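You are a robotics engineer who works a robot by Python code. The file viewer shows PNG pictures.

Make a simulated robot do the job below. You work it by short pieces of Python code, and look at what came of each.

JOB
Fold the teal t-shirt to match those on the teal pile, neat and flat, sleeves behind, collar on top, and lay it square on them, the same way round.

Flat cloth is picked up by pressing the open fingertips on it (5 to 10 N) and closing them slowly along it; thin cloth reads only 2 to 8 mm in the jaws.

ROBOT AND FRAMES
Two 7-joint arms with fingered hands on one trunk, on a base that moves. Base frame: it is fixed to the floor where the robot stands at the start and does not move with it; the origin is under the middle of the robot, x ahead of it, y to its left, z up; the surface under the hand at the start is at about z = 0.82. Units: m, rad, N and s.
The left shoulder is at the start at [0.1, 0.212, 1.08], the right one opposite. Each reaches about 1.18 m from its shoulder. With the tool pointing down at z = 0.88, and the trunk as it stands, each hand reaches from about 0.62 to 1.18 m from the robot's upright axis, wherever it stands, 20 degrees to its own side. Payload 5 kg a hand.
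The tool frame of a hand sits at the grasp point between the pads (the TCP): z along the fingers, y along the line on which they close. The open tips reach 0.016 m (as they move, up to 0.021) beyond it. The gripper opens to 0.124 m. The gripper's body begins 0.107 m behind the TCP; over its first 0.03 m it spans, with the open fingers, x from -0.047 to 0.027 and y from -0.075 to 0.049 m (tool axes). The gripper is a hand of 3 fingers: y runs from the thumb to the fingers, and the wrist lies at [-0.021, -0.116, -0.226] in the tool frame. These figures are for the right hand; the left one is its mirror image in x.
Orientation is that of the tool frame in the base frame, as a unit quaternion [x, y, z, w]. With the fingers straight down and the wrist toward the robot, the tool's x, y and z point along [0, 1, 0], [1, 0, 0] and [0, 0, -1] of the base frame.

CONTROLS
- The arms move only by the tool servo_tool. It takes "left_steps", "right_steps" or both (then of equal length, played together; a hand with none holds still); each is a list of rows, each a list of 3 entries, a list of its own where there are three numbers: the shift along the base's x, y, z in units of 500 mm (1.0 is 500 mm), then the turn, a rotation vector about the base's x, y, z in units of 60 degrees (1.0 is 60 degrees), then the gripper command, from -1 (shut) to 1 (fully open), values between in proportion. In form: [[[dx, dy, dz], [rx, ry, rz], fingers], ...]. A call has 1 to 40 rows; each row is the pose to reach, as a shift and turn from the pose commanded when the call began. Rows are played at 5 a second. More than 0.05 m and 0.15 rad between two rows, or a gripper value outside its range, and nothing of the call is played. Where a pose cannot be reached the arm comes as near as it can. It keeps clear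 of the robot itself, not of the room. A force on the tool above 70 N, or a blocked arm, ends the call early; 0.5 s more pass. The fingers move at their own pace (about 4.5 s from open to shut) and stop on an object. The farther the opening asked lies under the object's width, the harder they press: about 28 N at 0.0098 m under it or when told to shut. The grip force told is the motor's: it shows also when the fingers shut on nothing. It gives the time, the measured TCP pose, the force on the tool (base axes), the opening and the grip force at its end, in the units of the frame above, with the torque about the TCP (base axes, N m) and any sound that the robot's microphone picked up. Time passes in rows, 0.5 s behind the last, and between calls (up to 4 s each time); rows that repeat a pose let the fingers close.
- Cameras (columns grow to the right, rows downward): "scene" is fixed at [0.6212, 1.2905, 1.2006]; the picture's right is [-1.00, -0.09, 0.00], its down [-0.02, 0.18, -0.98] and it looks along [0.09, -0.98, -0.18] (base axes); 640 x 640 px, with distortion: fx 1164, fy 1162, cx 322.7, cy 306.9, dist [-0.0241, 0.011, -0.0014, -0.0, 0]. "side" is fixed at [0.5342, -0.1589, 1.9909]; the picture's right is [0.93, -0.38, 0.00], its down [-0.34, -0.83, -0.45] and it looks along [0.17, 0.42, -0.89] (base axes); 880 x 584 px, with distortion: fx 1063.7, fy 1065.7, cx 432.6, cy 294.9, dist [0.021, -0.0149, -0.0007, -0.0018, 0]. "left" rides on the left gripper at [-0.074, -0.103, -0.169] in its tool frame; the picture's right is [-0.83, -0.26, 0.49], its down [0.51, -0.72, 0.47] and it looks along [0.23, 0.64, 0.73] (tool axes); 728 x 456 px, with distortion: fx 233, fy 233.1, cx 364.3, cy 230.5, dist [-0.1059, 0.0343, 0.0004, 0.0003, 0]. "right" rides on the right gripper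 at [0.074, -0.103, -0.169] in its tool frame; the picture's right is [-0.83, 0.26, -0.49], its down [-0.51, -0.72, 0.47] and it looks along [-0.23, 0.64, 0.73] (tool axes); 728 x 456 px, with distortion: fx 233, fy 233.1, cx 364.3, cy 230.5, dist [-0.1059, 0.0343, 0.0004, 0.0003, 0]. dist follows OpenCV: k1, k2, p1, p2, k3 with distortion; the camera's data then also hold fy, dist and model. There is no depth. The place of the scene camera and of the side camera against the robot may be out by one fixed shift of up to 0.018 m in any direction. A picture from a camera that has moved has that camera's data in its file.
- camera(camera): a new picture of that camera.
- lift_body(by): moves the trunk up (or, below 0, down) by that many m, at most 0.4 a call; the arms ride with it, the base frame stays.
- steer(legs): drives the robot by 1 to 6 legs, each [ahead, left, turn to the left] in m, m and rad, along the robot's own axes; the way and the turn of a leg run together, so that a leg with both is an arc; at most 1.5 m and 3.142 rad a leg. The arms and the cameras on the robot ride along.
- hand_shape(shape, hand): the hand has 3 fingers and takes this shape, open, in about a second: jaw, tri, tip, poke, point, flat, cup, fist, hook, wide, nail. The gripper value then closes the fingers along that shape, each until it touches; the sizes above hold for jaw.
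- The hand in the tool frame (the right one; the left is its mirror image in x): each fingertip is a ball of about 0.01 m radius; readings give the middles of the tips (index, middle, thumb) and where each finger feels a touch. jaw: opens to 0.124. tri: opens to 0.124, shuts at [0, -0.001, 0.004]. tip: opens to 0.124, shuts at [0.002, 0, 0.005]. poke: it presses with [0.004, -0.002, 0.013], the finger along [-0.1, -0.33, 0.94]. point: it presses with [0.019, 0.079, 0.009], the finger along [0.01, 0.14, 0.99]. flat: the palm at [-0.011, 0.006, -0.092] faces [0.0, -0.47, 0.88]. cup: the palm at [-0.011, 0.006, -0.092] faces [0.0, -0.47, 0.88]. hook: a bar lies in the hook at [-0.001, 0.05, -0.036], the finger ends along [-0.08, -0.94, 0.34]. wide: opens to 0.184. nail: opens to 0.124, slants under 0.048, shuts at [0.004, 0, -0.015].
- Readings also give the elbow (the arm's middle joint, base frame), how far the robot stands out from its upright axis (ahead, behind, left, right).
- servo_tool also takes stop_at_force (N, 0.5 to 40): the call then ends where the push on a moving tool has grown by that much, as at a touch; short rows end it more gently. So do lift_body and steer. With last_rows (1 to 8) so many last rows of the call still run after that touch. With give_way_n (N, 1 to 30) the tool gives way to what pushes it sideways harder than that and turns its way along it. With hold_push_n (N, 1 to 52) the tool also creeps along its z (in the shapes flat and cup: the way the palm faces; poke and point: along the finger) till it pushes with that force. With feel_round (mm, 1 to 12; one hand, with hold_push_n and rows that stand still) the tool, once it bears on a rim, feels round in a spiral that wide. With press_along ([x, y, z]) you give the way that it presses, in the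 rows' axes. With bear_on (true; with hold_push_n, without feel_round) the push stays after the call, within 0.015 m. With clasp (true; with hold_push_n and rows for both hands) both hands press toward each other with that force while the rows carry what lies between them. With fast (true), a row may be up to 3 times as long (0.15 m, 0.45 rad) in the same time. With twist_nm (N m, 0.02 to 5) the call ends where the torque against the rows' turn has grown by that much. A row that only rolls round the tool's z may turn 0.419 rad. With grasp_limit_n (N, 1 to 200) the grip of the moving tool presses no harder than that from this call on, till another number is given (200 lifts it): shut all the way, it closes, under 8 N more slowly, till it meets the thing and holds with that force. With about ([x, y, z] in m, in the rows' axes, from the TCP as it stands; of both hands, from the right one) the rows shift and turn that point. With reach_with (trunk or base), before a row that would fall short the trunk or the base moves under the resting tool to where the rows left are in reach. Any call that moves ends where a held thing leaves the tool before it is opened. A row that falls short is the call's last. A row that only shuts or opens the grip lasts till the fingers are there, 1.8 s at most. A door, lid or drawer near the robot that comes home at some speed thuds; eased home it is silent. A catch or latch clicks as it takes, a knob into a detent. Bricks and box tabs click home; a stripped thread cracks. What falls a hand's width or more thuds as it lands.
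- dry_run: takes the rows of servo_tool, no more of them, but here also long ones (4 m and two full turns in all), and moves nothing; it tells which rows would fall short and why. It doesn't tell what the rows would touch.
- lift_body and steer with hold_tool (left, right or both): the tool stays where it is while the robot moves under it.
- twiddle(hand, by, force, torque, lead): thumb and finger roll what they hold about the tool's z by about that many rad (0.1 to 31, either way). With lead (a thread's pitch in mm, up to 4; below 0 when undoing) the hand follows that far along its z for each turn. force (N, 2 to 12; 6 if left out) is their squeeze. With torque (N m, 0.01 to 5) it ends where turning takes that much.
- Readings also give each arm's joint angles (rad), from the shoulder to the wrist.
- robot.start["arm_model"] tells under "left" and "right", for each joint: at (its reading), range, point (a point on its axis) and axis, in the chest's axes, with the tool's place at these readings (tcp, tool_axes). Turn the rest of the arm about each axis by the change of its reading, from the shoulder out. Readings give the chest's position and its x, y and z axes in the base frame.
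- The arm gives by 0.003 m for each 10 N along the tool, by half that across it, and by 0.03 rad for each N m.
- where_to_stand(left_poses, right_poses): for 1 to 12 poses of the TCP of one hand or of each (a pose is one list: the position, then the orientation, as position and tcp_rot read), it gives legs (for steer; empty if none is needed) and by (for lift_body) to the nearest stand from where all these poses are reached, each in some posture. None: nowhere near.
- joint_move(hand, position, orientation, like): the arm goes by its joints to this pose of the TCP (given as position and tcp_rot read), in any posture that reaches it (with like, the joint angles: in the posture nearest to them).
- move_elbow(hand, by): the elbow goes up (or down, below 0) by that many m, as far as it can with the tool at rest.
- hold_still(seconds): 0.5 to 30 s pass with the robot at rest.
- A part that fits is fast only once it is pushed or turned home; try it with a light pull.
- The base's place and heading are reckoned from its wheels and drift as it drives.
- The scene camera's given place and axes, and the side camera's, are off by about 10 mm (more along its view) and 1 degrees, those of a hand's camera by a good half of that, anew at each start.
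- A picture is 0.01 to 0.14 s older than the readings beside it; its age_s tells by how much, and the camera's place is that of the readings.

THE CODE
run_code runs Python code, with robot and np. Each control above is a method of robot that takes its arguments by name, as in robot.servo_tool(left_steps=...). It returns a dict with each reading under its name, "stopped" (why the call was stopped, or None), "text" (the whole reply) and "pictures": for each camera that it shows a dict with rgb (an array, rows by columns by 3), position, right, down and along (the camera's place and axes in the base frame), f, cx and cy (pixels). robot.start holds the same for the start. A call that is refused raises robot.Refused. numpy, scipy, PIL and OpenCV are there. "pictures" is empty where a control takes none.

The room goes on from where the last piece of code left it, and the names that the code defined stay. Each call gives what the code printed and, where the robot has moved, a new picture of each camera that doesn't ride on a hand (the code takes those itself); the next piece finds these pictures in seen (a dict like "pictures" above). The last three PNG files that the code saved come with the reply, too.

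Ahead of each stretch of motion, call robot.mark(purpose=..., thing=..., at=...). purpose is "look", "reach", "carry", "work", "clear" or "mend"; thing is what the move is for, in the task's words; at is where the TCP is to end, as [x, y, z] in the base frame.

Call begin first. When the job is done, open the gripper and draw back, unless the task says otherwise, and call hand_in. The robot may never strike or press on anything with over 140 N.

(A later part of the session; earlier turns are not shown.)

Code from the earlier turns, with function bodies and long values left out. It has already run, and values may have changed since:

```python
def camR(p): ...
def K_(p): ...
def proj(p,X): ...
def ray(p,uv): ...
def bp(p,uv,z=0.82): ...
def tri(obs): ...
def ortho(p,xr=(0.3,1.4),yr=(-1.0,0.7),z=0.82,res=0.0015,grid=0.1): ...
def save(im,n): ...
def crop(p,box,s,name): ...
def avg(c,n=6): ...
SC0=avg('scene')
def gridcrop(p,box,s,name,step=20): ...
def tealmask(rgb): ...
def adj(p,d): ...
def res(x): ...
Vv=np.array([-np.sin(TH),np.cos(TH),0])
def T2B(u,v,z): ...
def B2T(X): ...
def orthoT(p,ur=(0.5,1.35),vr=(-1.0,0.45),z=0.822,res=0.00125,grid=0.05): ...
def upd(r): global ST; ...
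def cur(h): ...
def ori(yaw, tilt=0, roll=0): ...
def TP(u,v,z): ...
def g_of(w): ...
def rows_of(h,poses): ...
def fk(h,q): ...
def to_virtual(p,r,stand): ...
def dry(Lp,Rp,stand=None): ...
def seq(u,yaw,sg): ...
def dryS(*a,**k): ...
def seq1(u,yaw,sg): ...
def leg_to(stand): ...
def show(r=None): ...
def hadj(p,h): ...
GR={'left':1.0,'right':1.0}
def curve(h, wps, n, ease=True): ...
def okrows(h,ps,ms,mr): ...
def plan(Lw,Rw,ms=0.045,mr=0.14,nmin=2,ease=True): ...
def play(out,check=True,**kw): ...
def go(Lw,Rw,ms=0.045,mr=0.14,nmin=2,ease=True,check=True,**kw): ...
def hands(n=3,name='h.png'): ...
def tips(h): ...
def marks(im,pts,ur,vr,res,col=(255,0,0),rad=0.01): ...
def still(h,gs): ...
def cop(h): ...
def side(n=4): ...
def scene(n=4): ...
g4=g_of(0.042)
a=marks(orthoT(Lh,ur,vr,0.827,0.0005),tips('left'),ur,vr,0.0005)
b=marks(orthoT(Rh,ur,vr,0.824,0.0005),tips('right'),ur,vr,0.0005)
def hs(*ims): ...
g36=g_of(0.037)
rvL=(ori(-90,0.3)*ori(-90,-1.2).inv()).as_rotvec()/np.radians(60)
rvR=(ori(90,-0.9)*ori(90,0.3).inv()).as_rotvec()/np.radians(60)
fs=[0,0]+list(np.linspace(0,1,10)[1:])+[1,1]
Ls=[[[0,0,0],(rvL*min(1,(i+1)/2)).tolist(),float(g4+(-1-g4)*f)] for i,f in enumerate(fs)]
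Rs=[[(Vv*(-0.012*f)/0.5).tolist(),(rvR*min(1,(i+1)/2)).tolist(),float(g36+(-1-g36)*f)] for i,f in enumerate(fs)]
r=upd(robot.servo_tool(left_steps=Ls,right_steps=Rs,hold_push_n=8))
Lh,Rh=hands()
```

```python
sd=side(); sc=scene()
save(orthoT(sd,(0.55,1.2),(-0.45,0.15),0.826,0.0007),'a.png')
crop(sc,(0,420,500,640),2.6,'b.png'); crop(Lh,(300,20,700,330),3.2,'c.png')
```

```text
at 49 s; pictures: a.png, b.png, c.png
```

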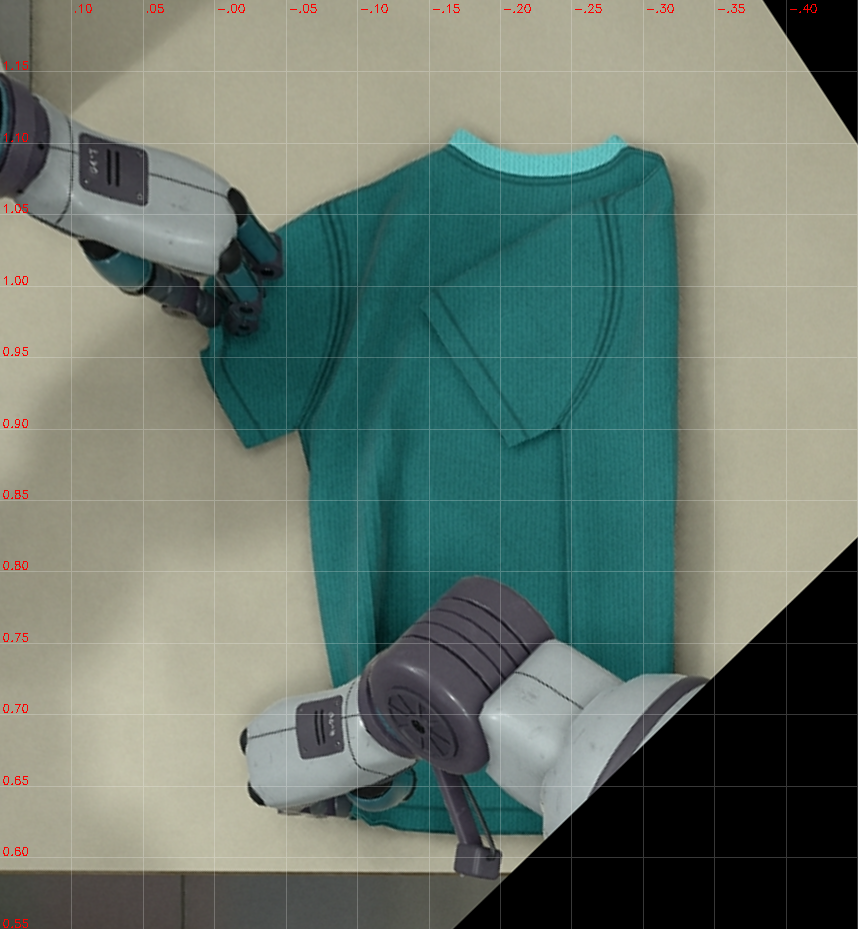

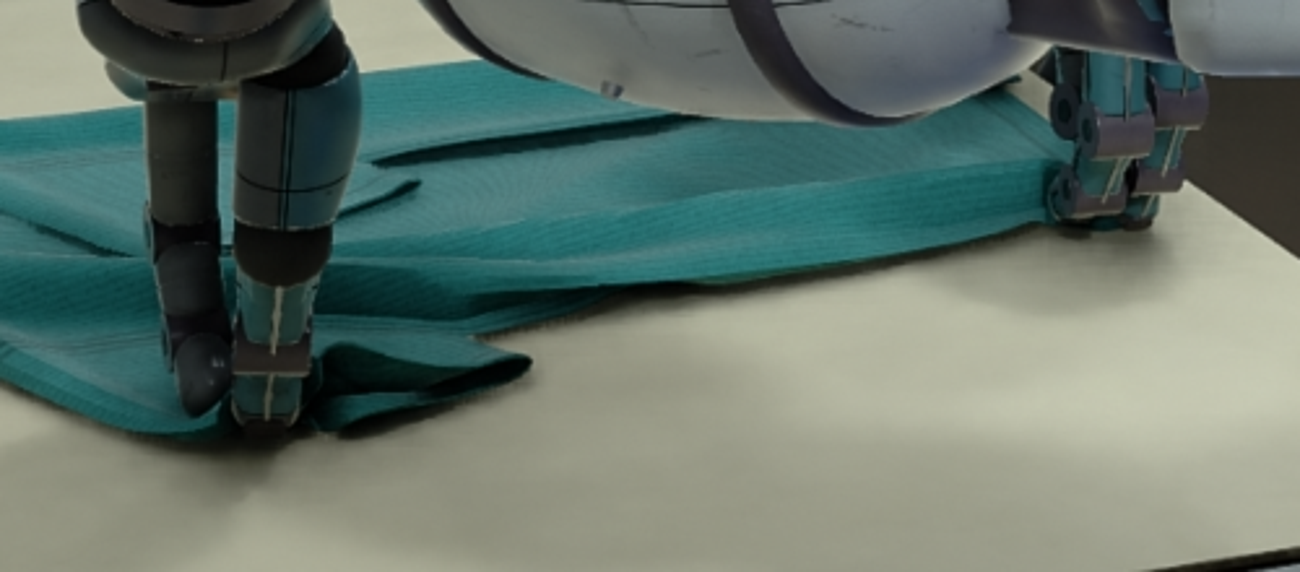

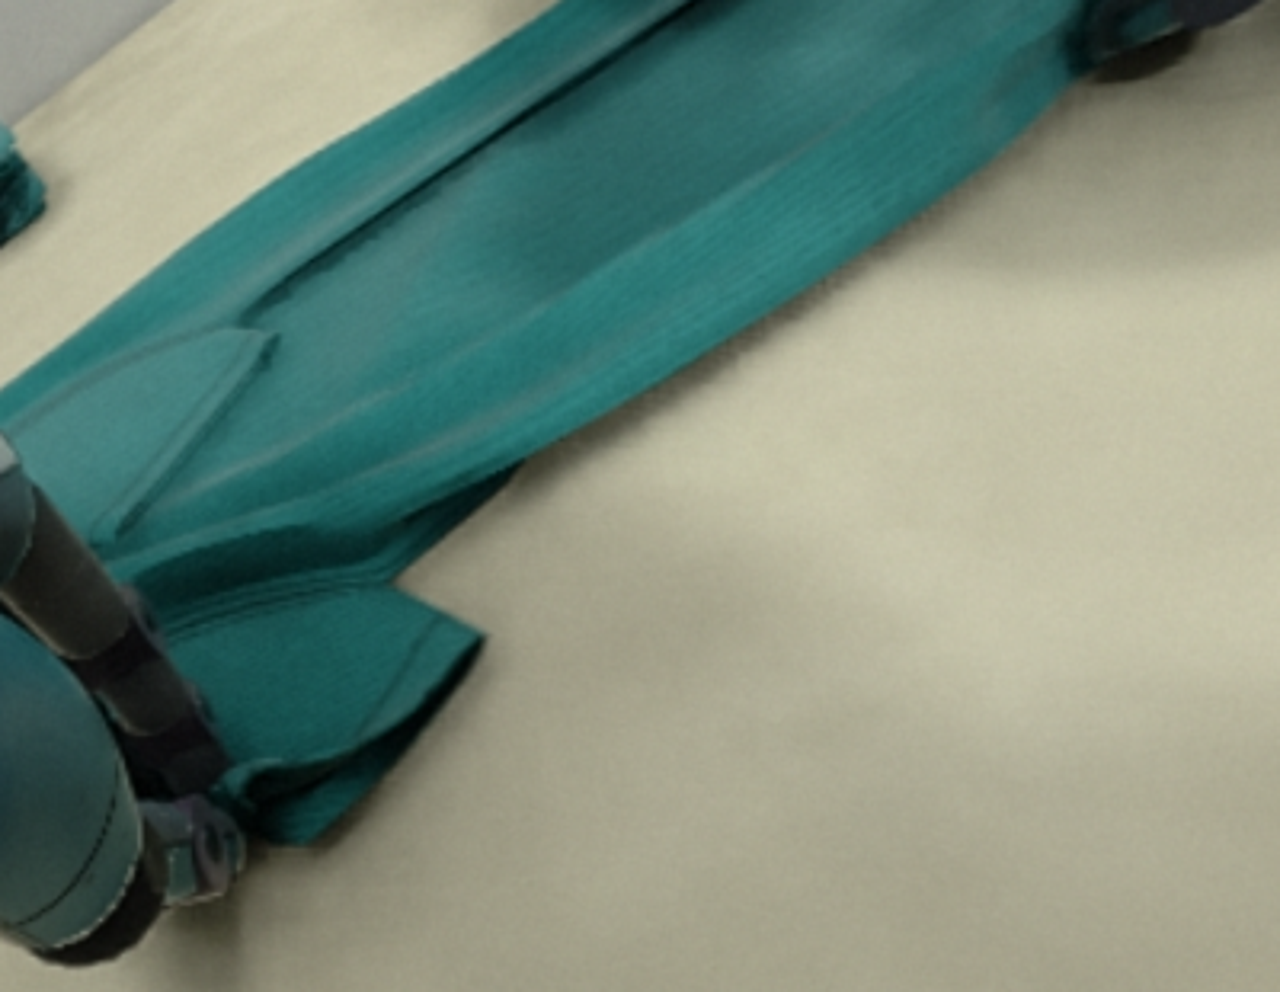

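```python
robot.mark(purpose='work',thing='teal t-shirt',at=TP(0.985,-0.25,0.862).tolist())
r=go([(0.25,TP(0.983,-0.018,0.892),ori(-90,0),-1),(0.62,TP(0.985,-0.11,0.955),ori(-90,-10),-1),(1,TP(0.985,-0.215,0.91),ori(-90,-26),-1)],
     [(0.25,TP(0.644,-0.100,0.862),ori(90,2),-1),(0.62,TP(0.643,-0.125,0.882),ori(90,12),-1),(1,TP(0.643,-0.158,0.872),ori(90,24),-1)],ms=0.02)
Lh,Rh=hands(); sd=side(); sc=scene()
save(orthoT(sd,(0.55,1.2),(-0.45,0.15),0.828,0.0007),'a.png')
```

```text
rows 22
left T [ 0.9863 -0.2152  0.9043] F [ 0.   0.1 -0.2] w 0.0022 gf 28.2 elbow [0.8255 0.191  1.11  ]
right T [ 0.6441 -0.1594  0.8674] F [ 0.1 -0.4  0. ] w 0.0022 gf 28.2 elbow [ 0.3092 -0.6188  1.0029]
at 59 s; pictures: scene, side, h.png, a.png
```

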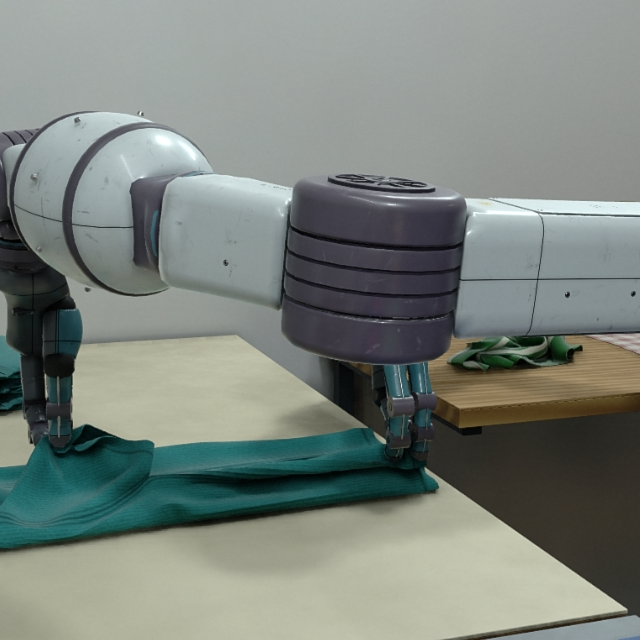

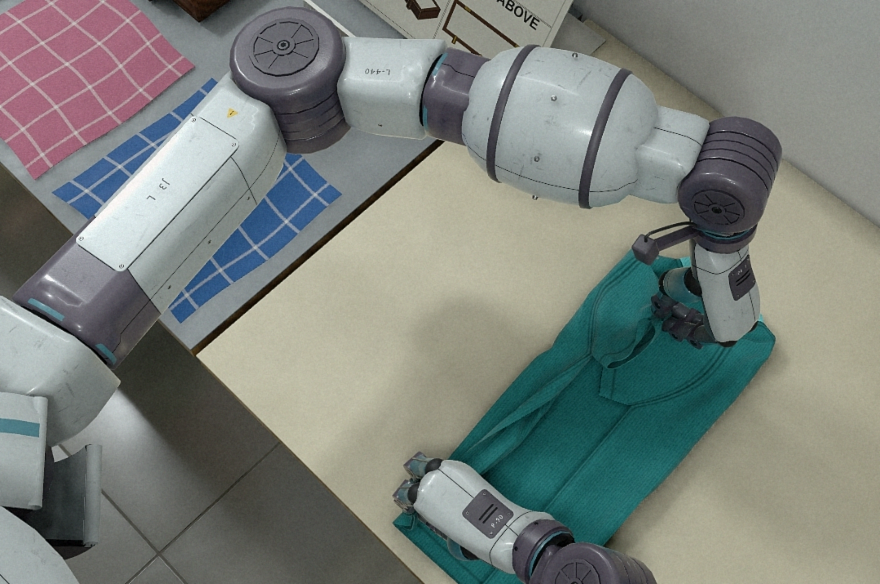

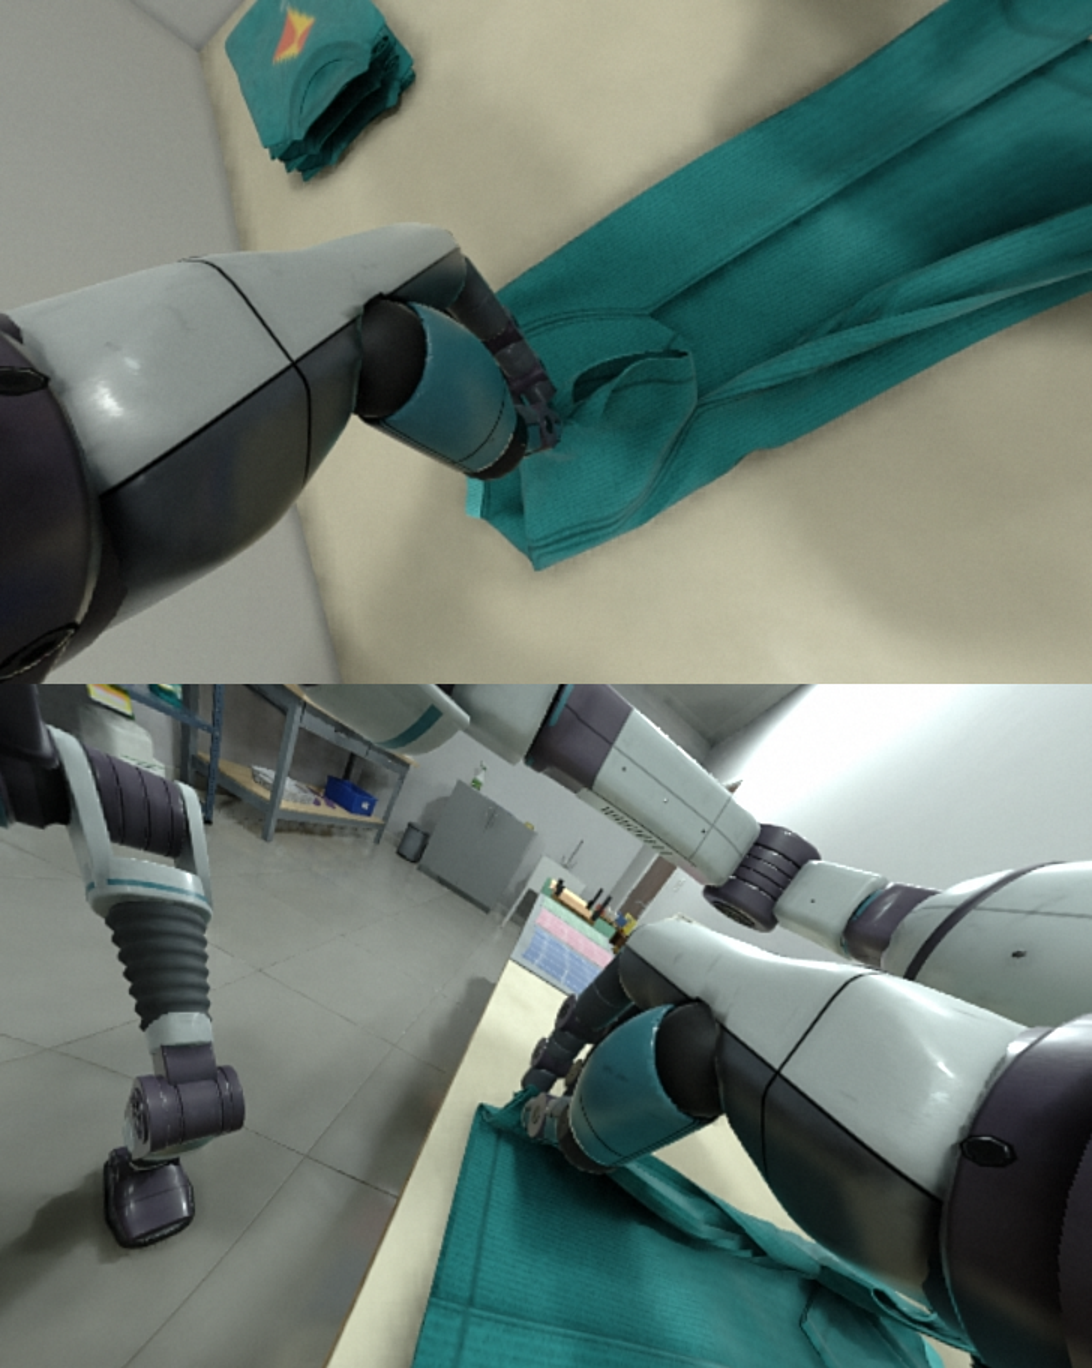

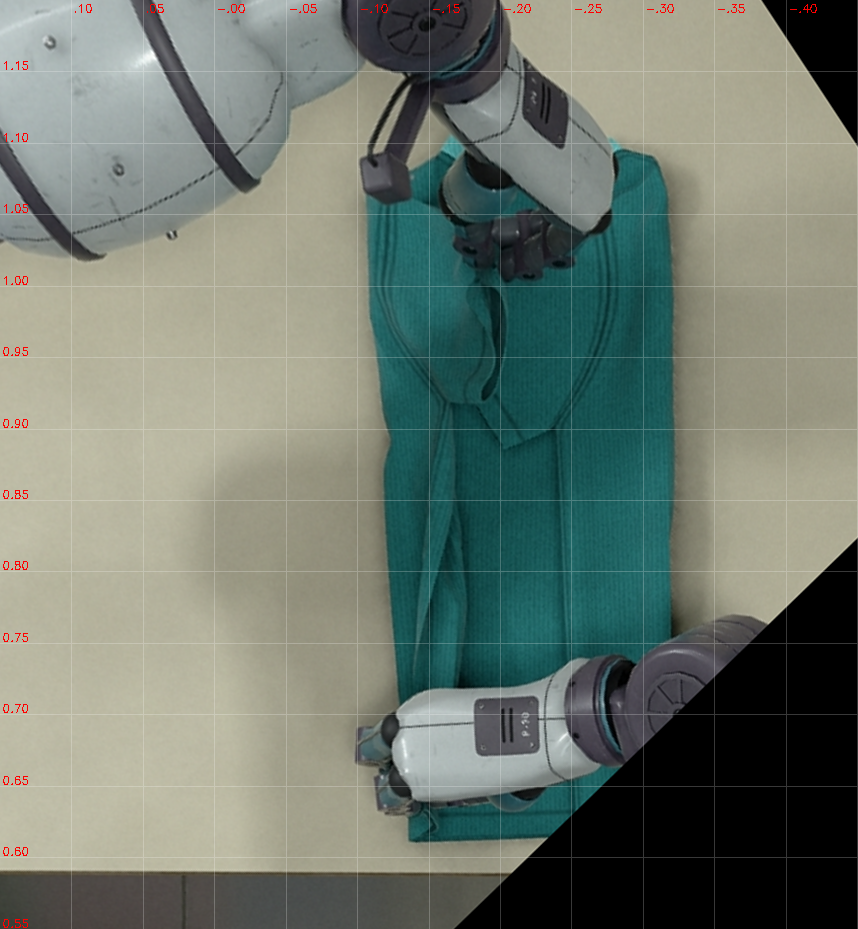

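```python
r=go([(0.6,TP(0.985,-0.258,0.882),ori(-90,-32),-1),(1,TP(0.985,-0.282,0.862),ori(-90,-35),-1)],
     [(0.6,TP(0.642,-0.168,0.861),ori(90,30),-1),(1,TP(0.641,-0.174,0.854),ori(90,33),-1)],ms=0.015)
Lh,Rh=hands(); sd=side(); sc=scene()
save(orthoT(sd,(0.55,1.2),(-0.45,0.15),0.828,0.0007),'a.png')
```

```text
rows 7
left T [ 0.9859 -0.282   0.8616] F [0.2 0.2 0.1] w 0.0022 gf 27.8 elbow [0.8309 0.0894 1.104 ]
right T [ 0.6404 -0.1742  0.8541] F [ 0.4  0.1 -0.1] w 0.002 gf 27.9 elbow [ 0.2824 -0.6199  0.9489]
at 63 s; pictures: scene, side, h.png, a.png
```

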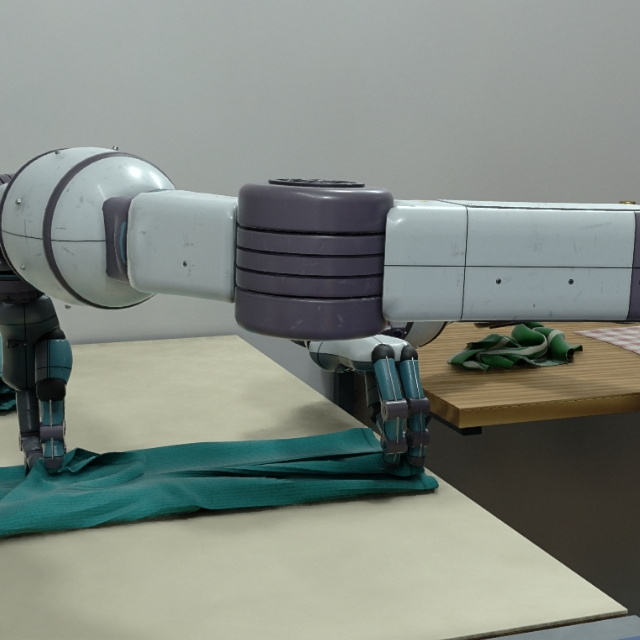

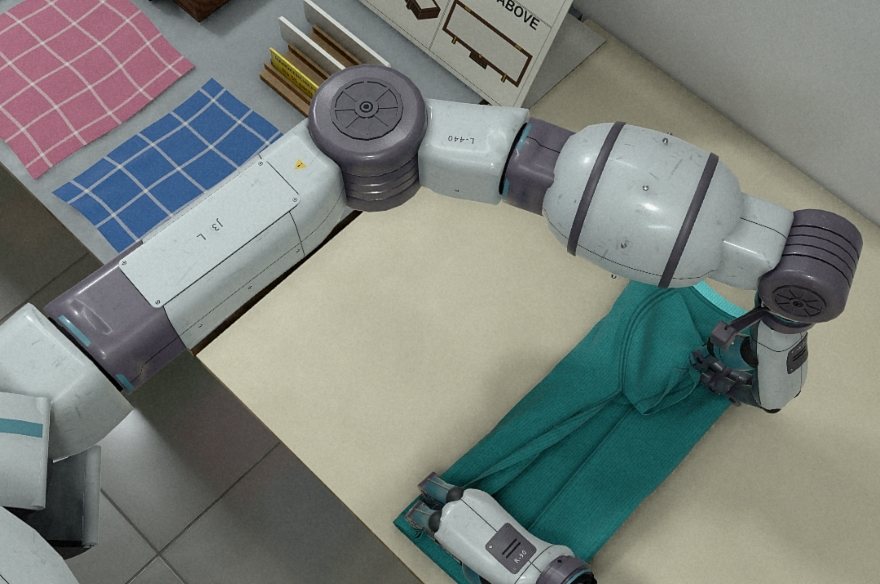

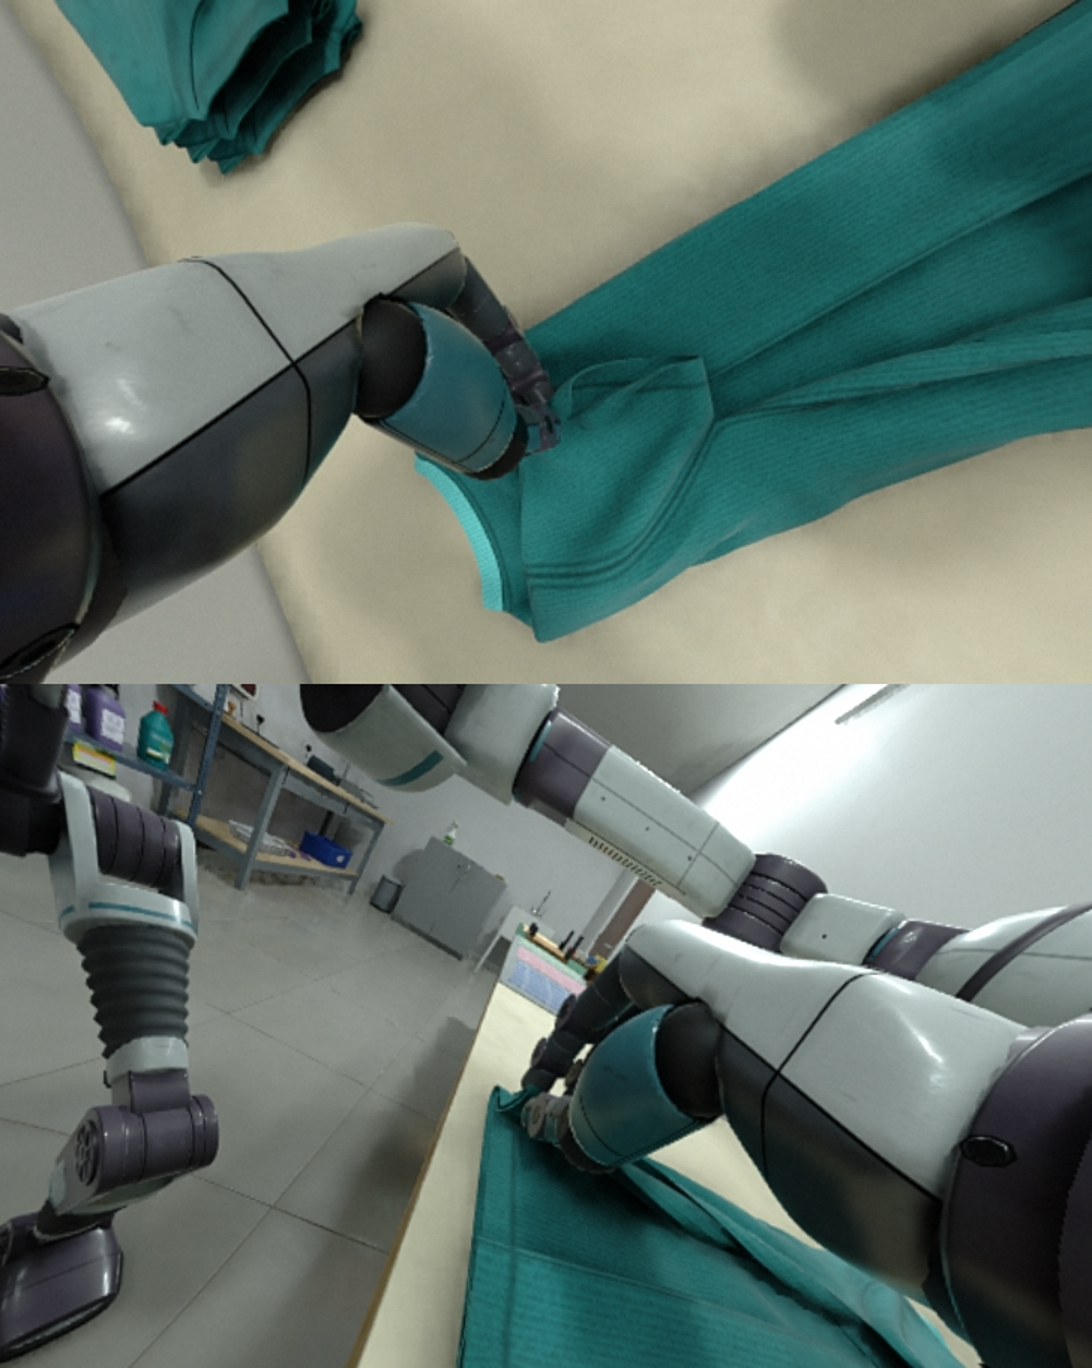

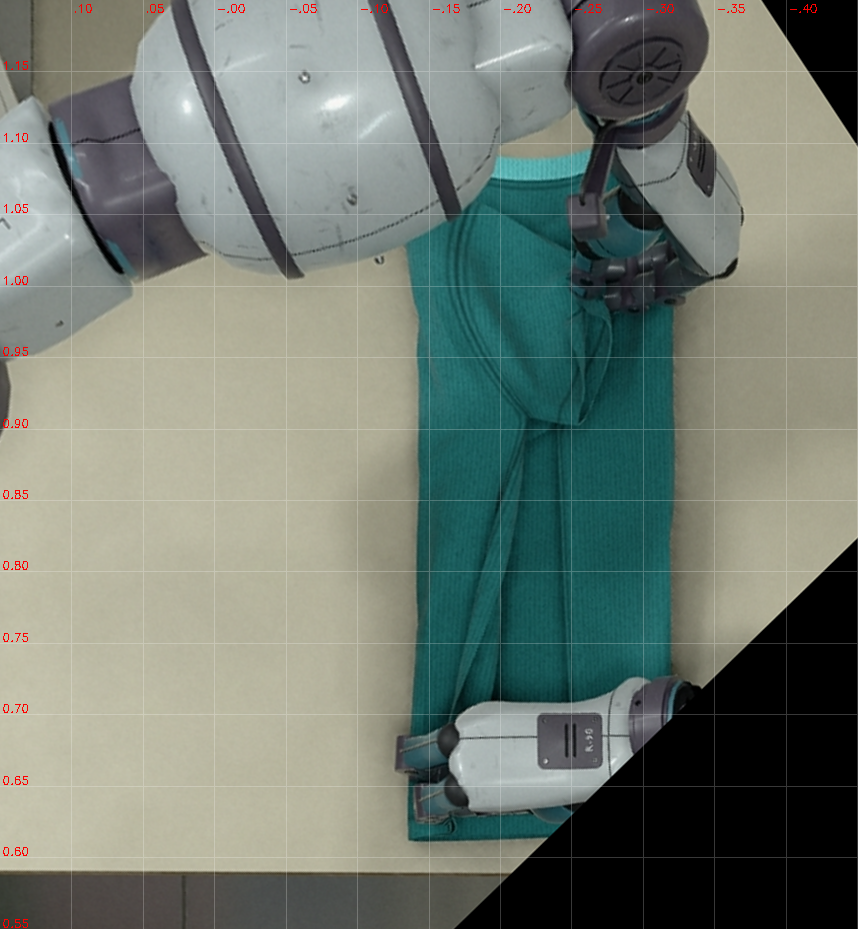

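```python
robot.mark(purpose='clear',thing='teal t-shirt',at=TP(0.985,-0.31,0.93).tolist())
g3=g_of(0.03)
r=upd(robot.servo_tool(left_steps=still('left',[g3]),right_steps=still('right',[g3]))); GR['left']=GR['right']=g3; show(r)
r=go([(0.35,TP(0.985,-0.305,0.876),ori(-90,-34),g3),(1,TP(0.99,-0.31,0.95),ori(-82,-18),g3)],
     [(0.35,TP(0.641,-0.198,0.868),ori(90,28),g3),(1,TP(0.65,-0.23,0.945),ori(82,12),g3)],ms=0.022)
Lh,Rh=hands(); sd=side(); sc=scene()
save(orthoT(sd,(0.55,1.2),(-0.45,0.15),0.828,0.0007),'a.png')
save(np.vstack([np.array(crop(SC0,(430,300,620,390),5,'t.png')),np.array(crop(sc,(430,300,620,390),5,'t.png'))]),'b.png')
import os; os.remove('t.png')
```

```text
left T [ 0.9857 -0.2818  0.8621] F [0.3 0.5 0.2] w 0.0302 gf 0.1 elbow [0.8304 0.0886 1.1042]
right T [ 0.6405 -0.1743  0.854 ] F [0.1 0.2 0.1] w 0.0313 gf 0.1 elbow [ 0.2824 -0.6199  0.9489]
rows 9
left T [ 0.9895 -0.3099  0.9499] F [ 0.1 -0.  -0.2] w 0.0306 gf 0.0 elbow [0.8294 0.1343 1.126 ]
right T [ 0.6502 -0.2301  0.9448] F [-0.3 -0.3  0.5] w 0.0313 gf 0.0 elbow [ 0.284  -0.6382  1.101 ]
at 67 s; pictures: scene, side, h.png, a.png, b.png
```

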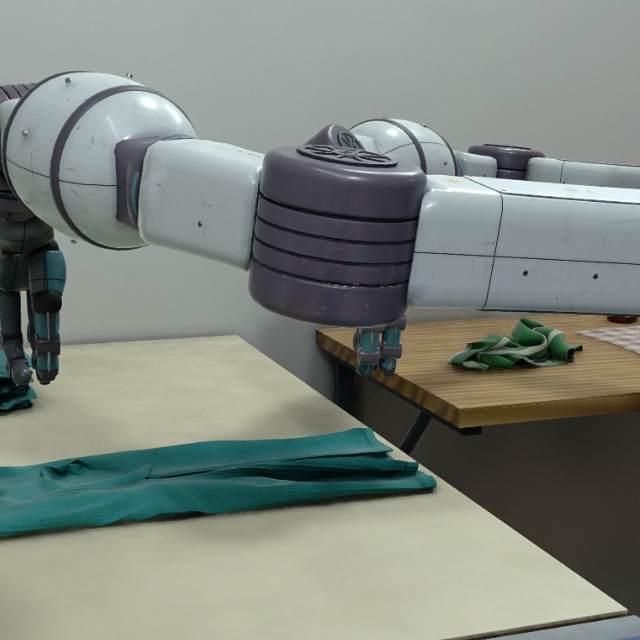

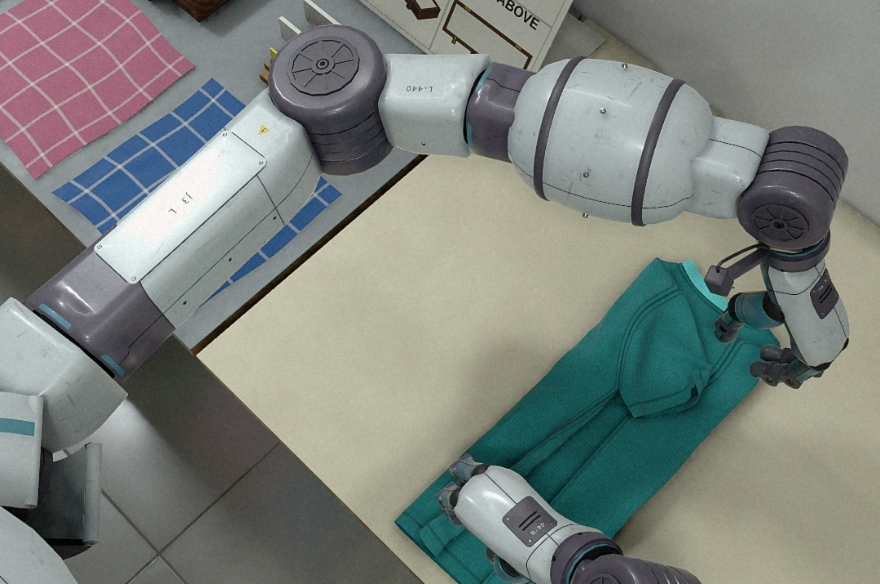

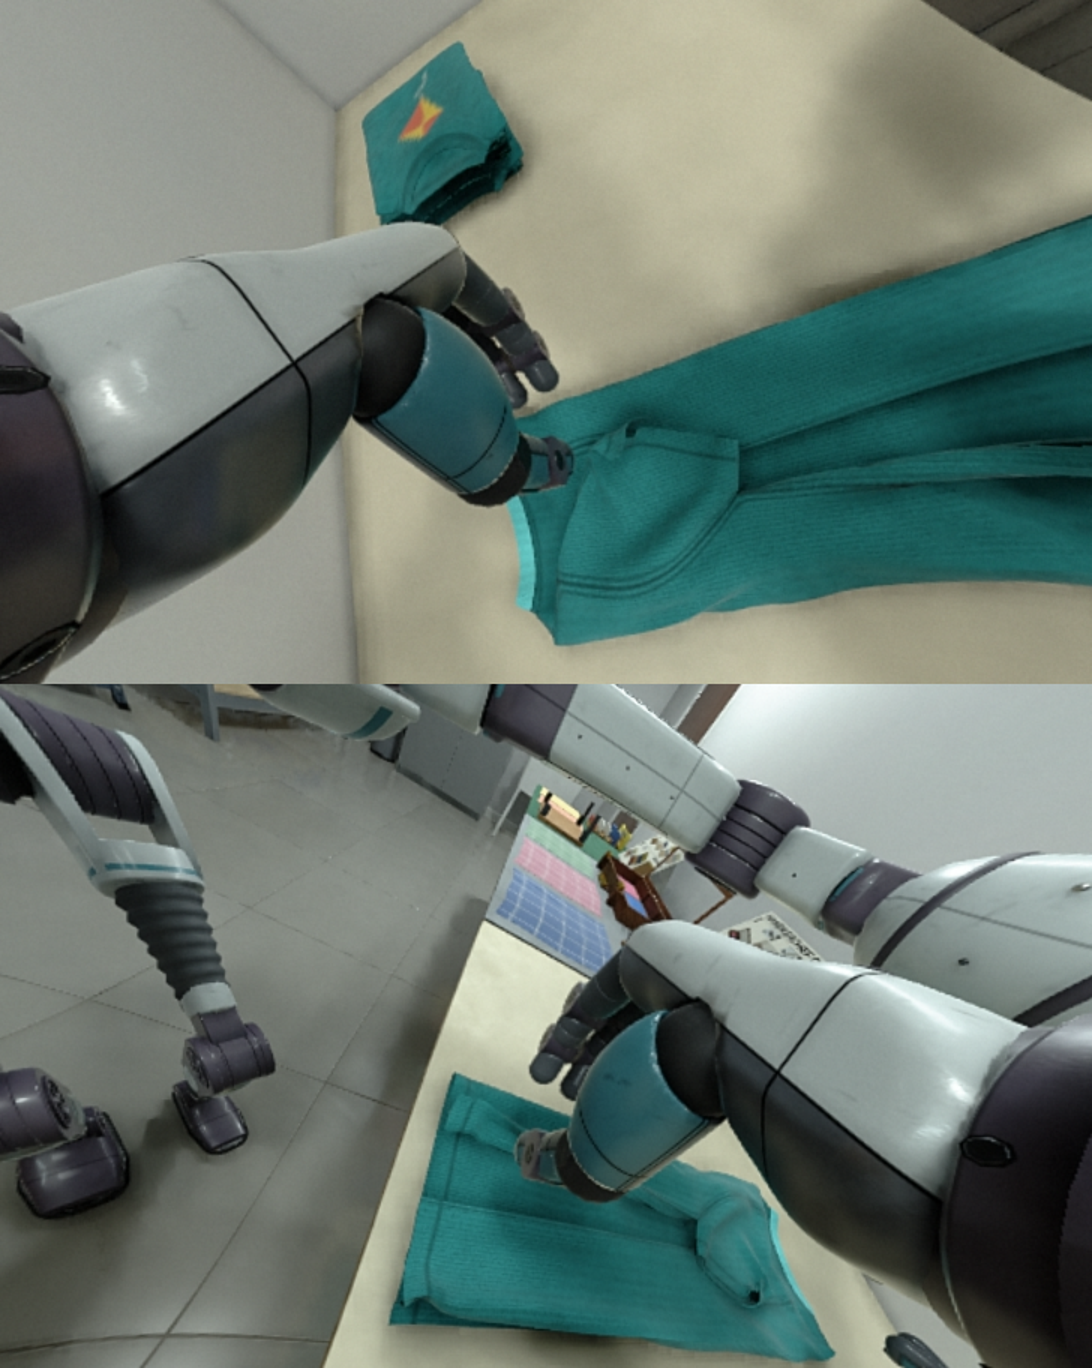

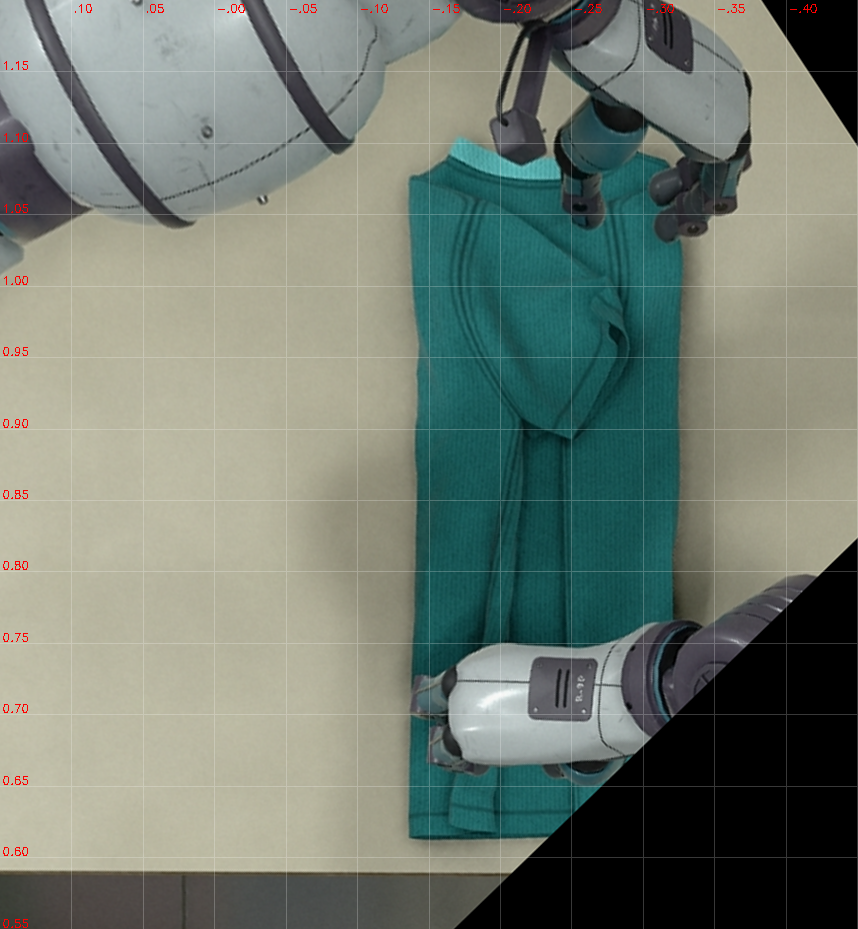

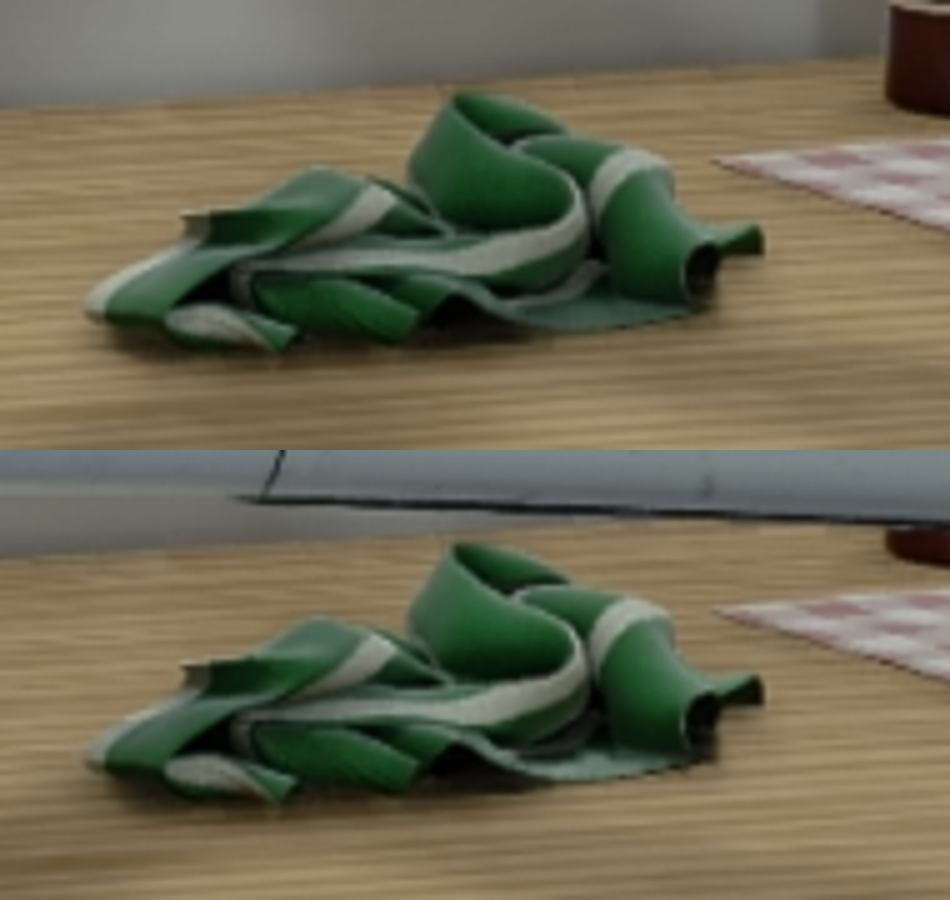

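```python
Rh=hadj(avg('right',8),'right'); Lh=hadj(avg('left',8),'left')
def enh(im):
    f=np.asarray(im).astype(float); f=(f-20)*1.6; return np.clip(f,0,255).astype(np.uint8)
crop(Rh,(250,240,570,456),4,'a.png')
save(enh(crop(sc,(0,410,460,550),3,'b.png')),'b.png')
save(enh(crop(Lh,(330,130,728,440),3.2,'c.png')),'c.png')
```

```text
at 67 s; pictures: a.png, b.png, c.png
```

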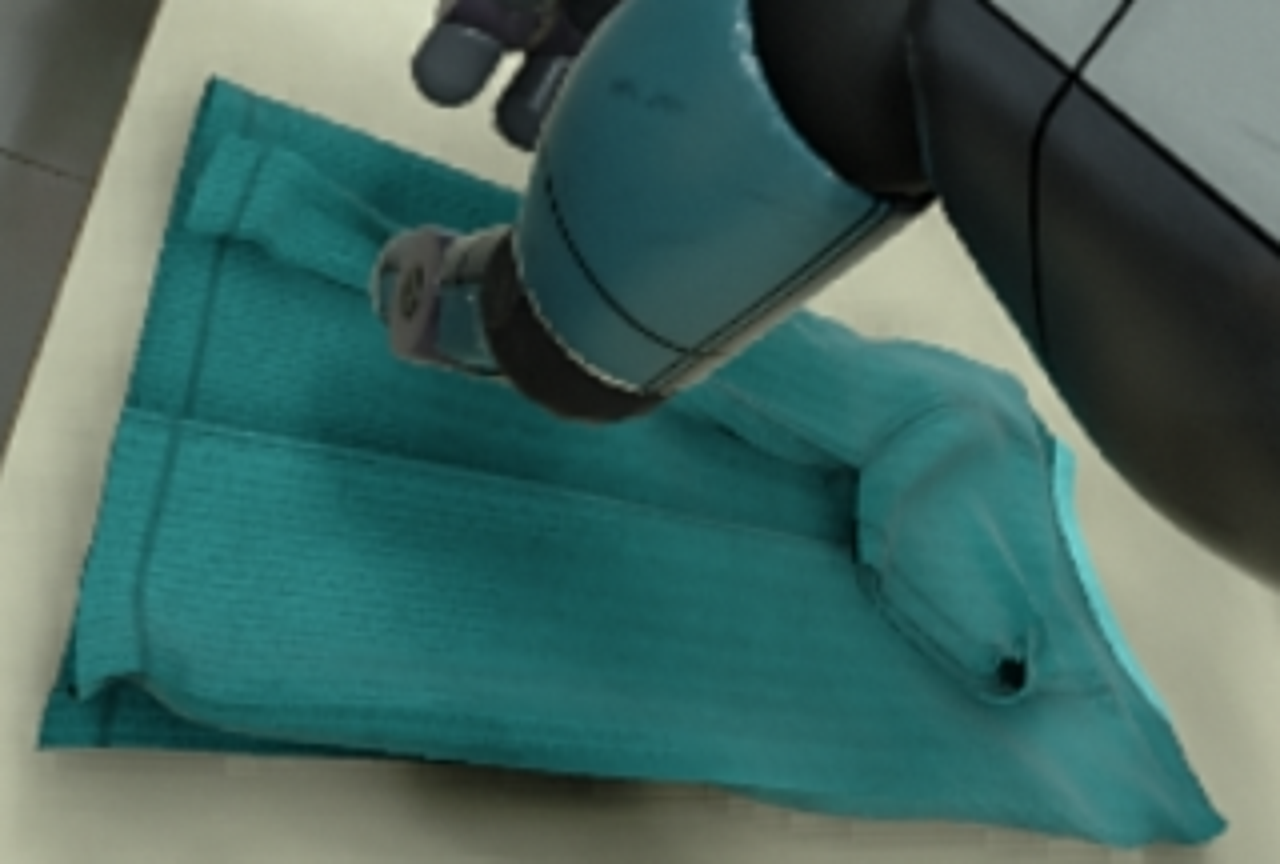

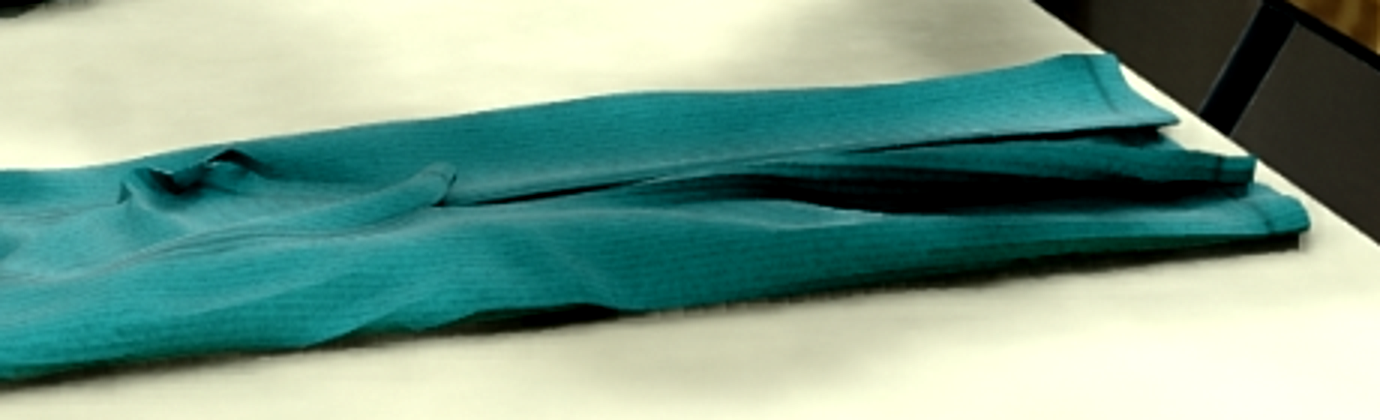

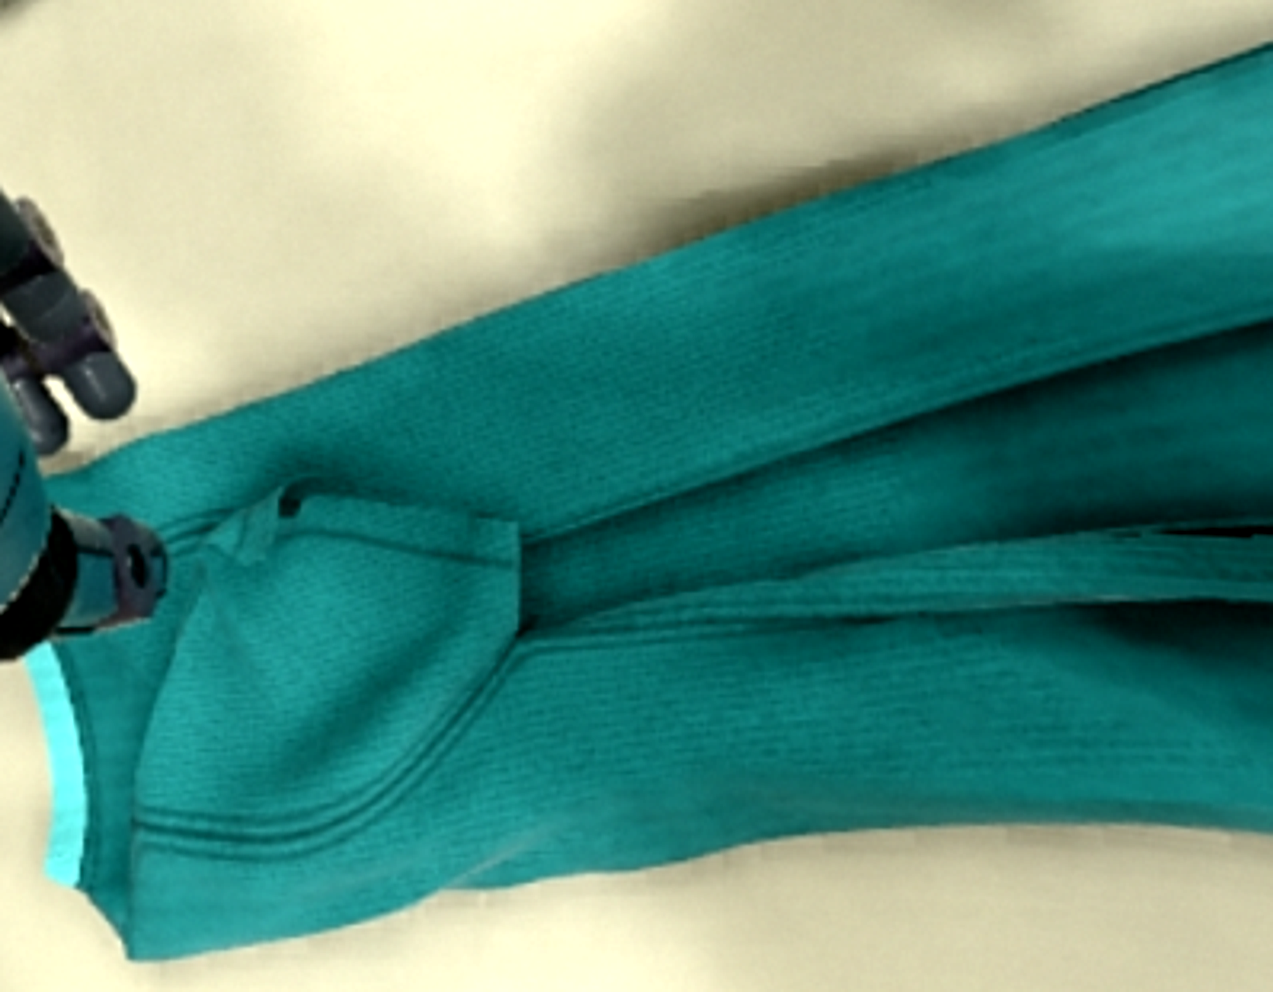

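```python
gridcrop(sd,(380,470,520,584),8,'a.png',10); gridcrop(sc,(320,415,450,505),9,'b.png',10); gridcrop(sd,(620,340,740,430),9,'c.png',10)
```

```text
at 67 s; pictures: a.png, b.png, c.png
```

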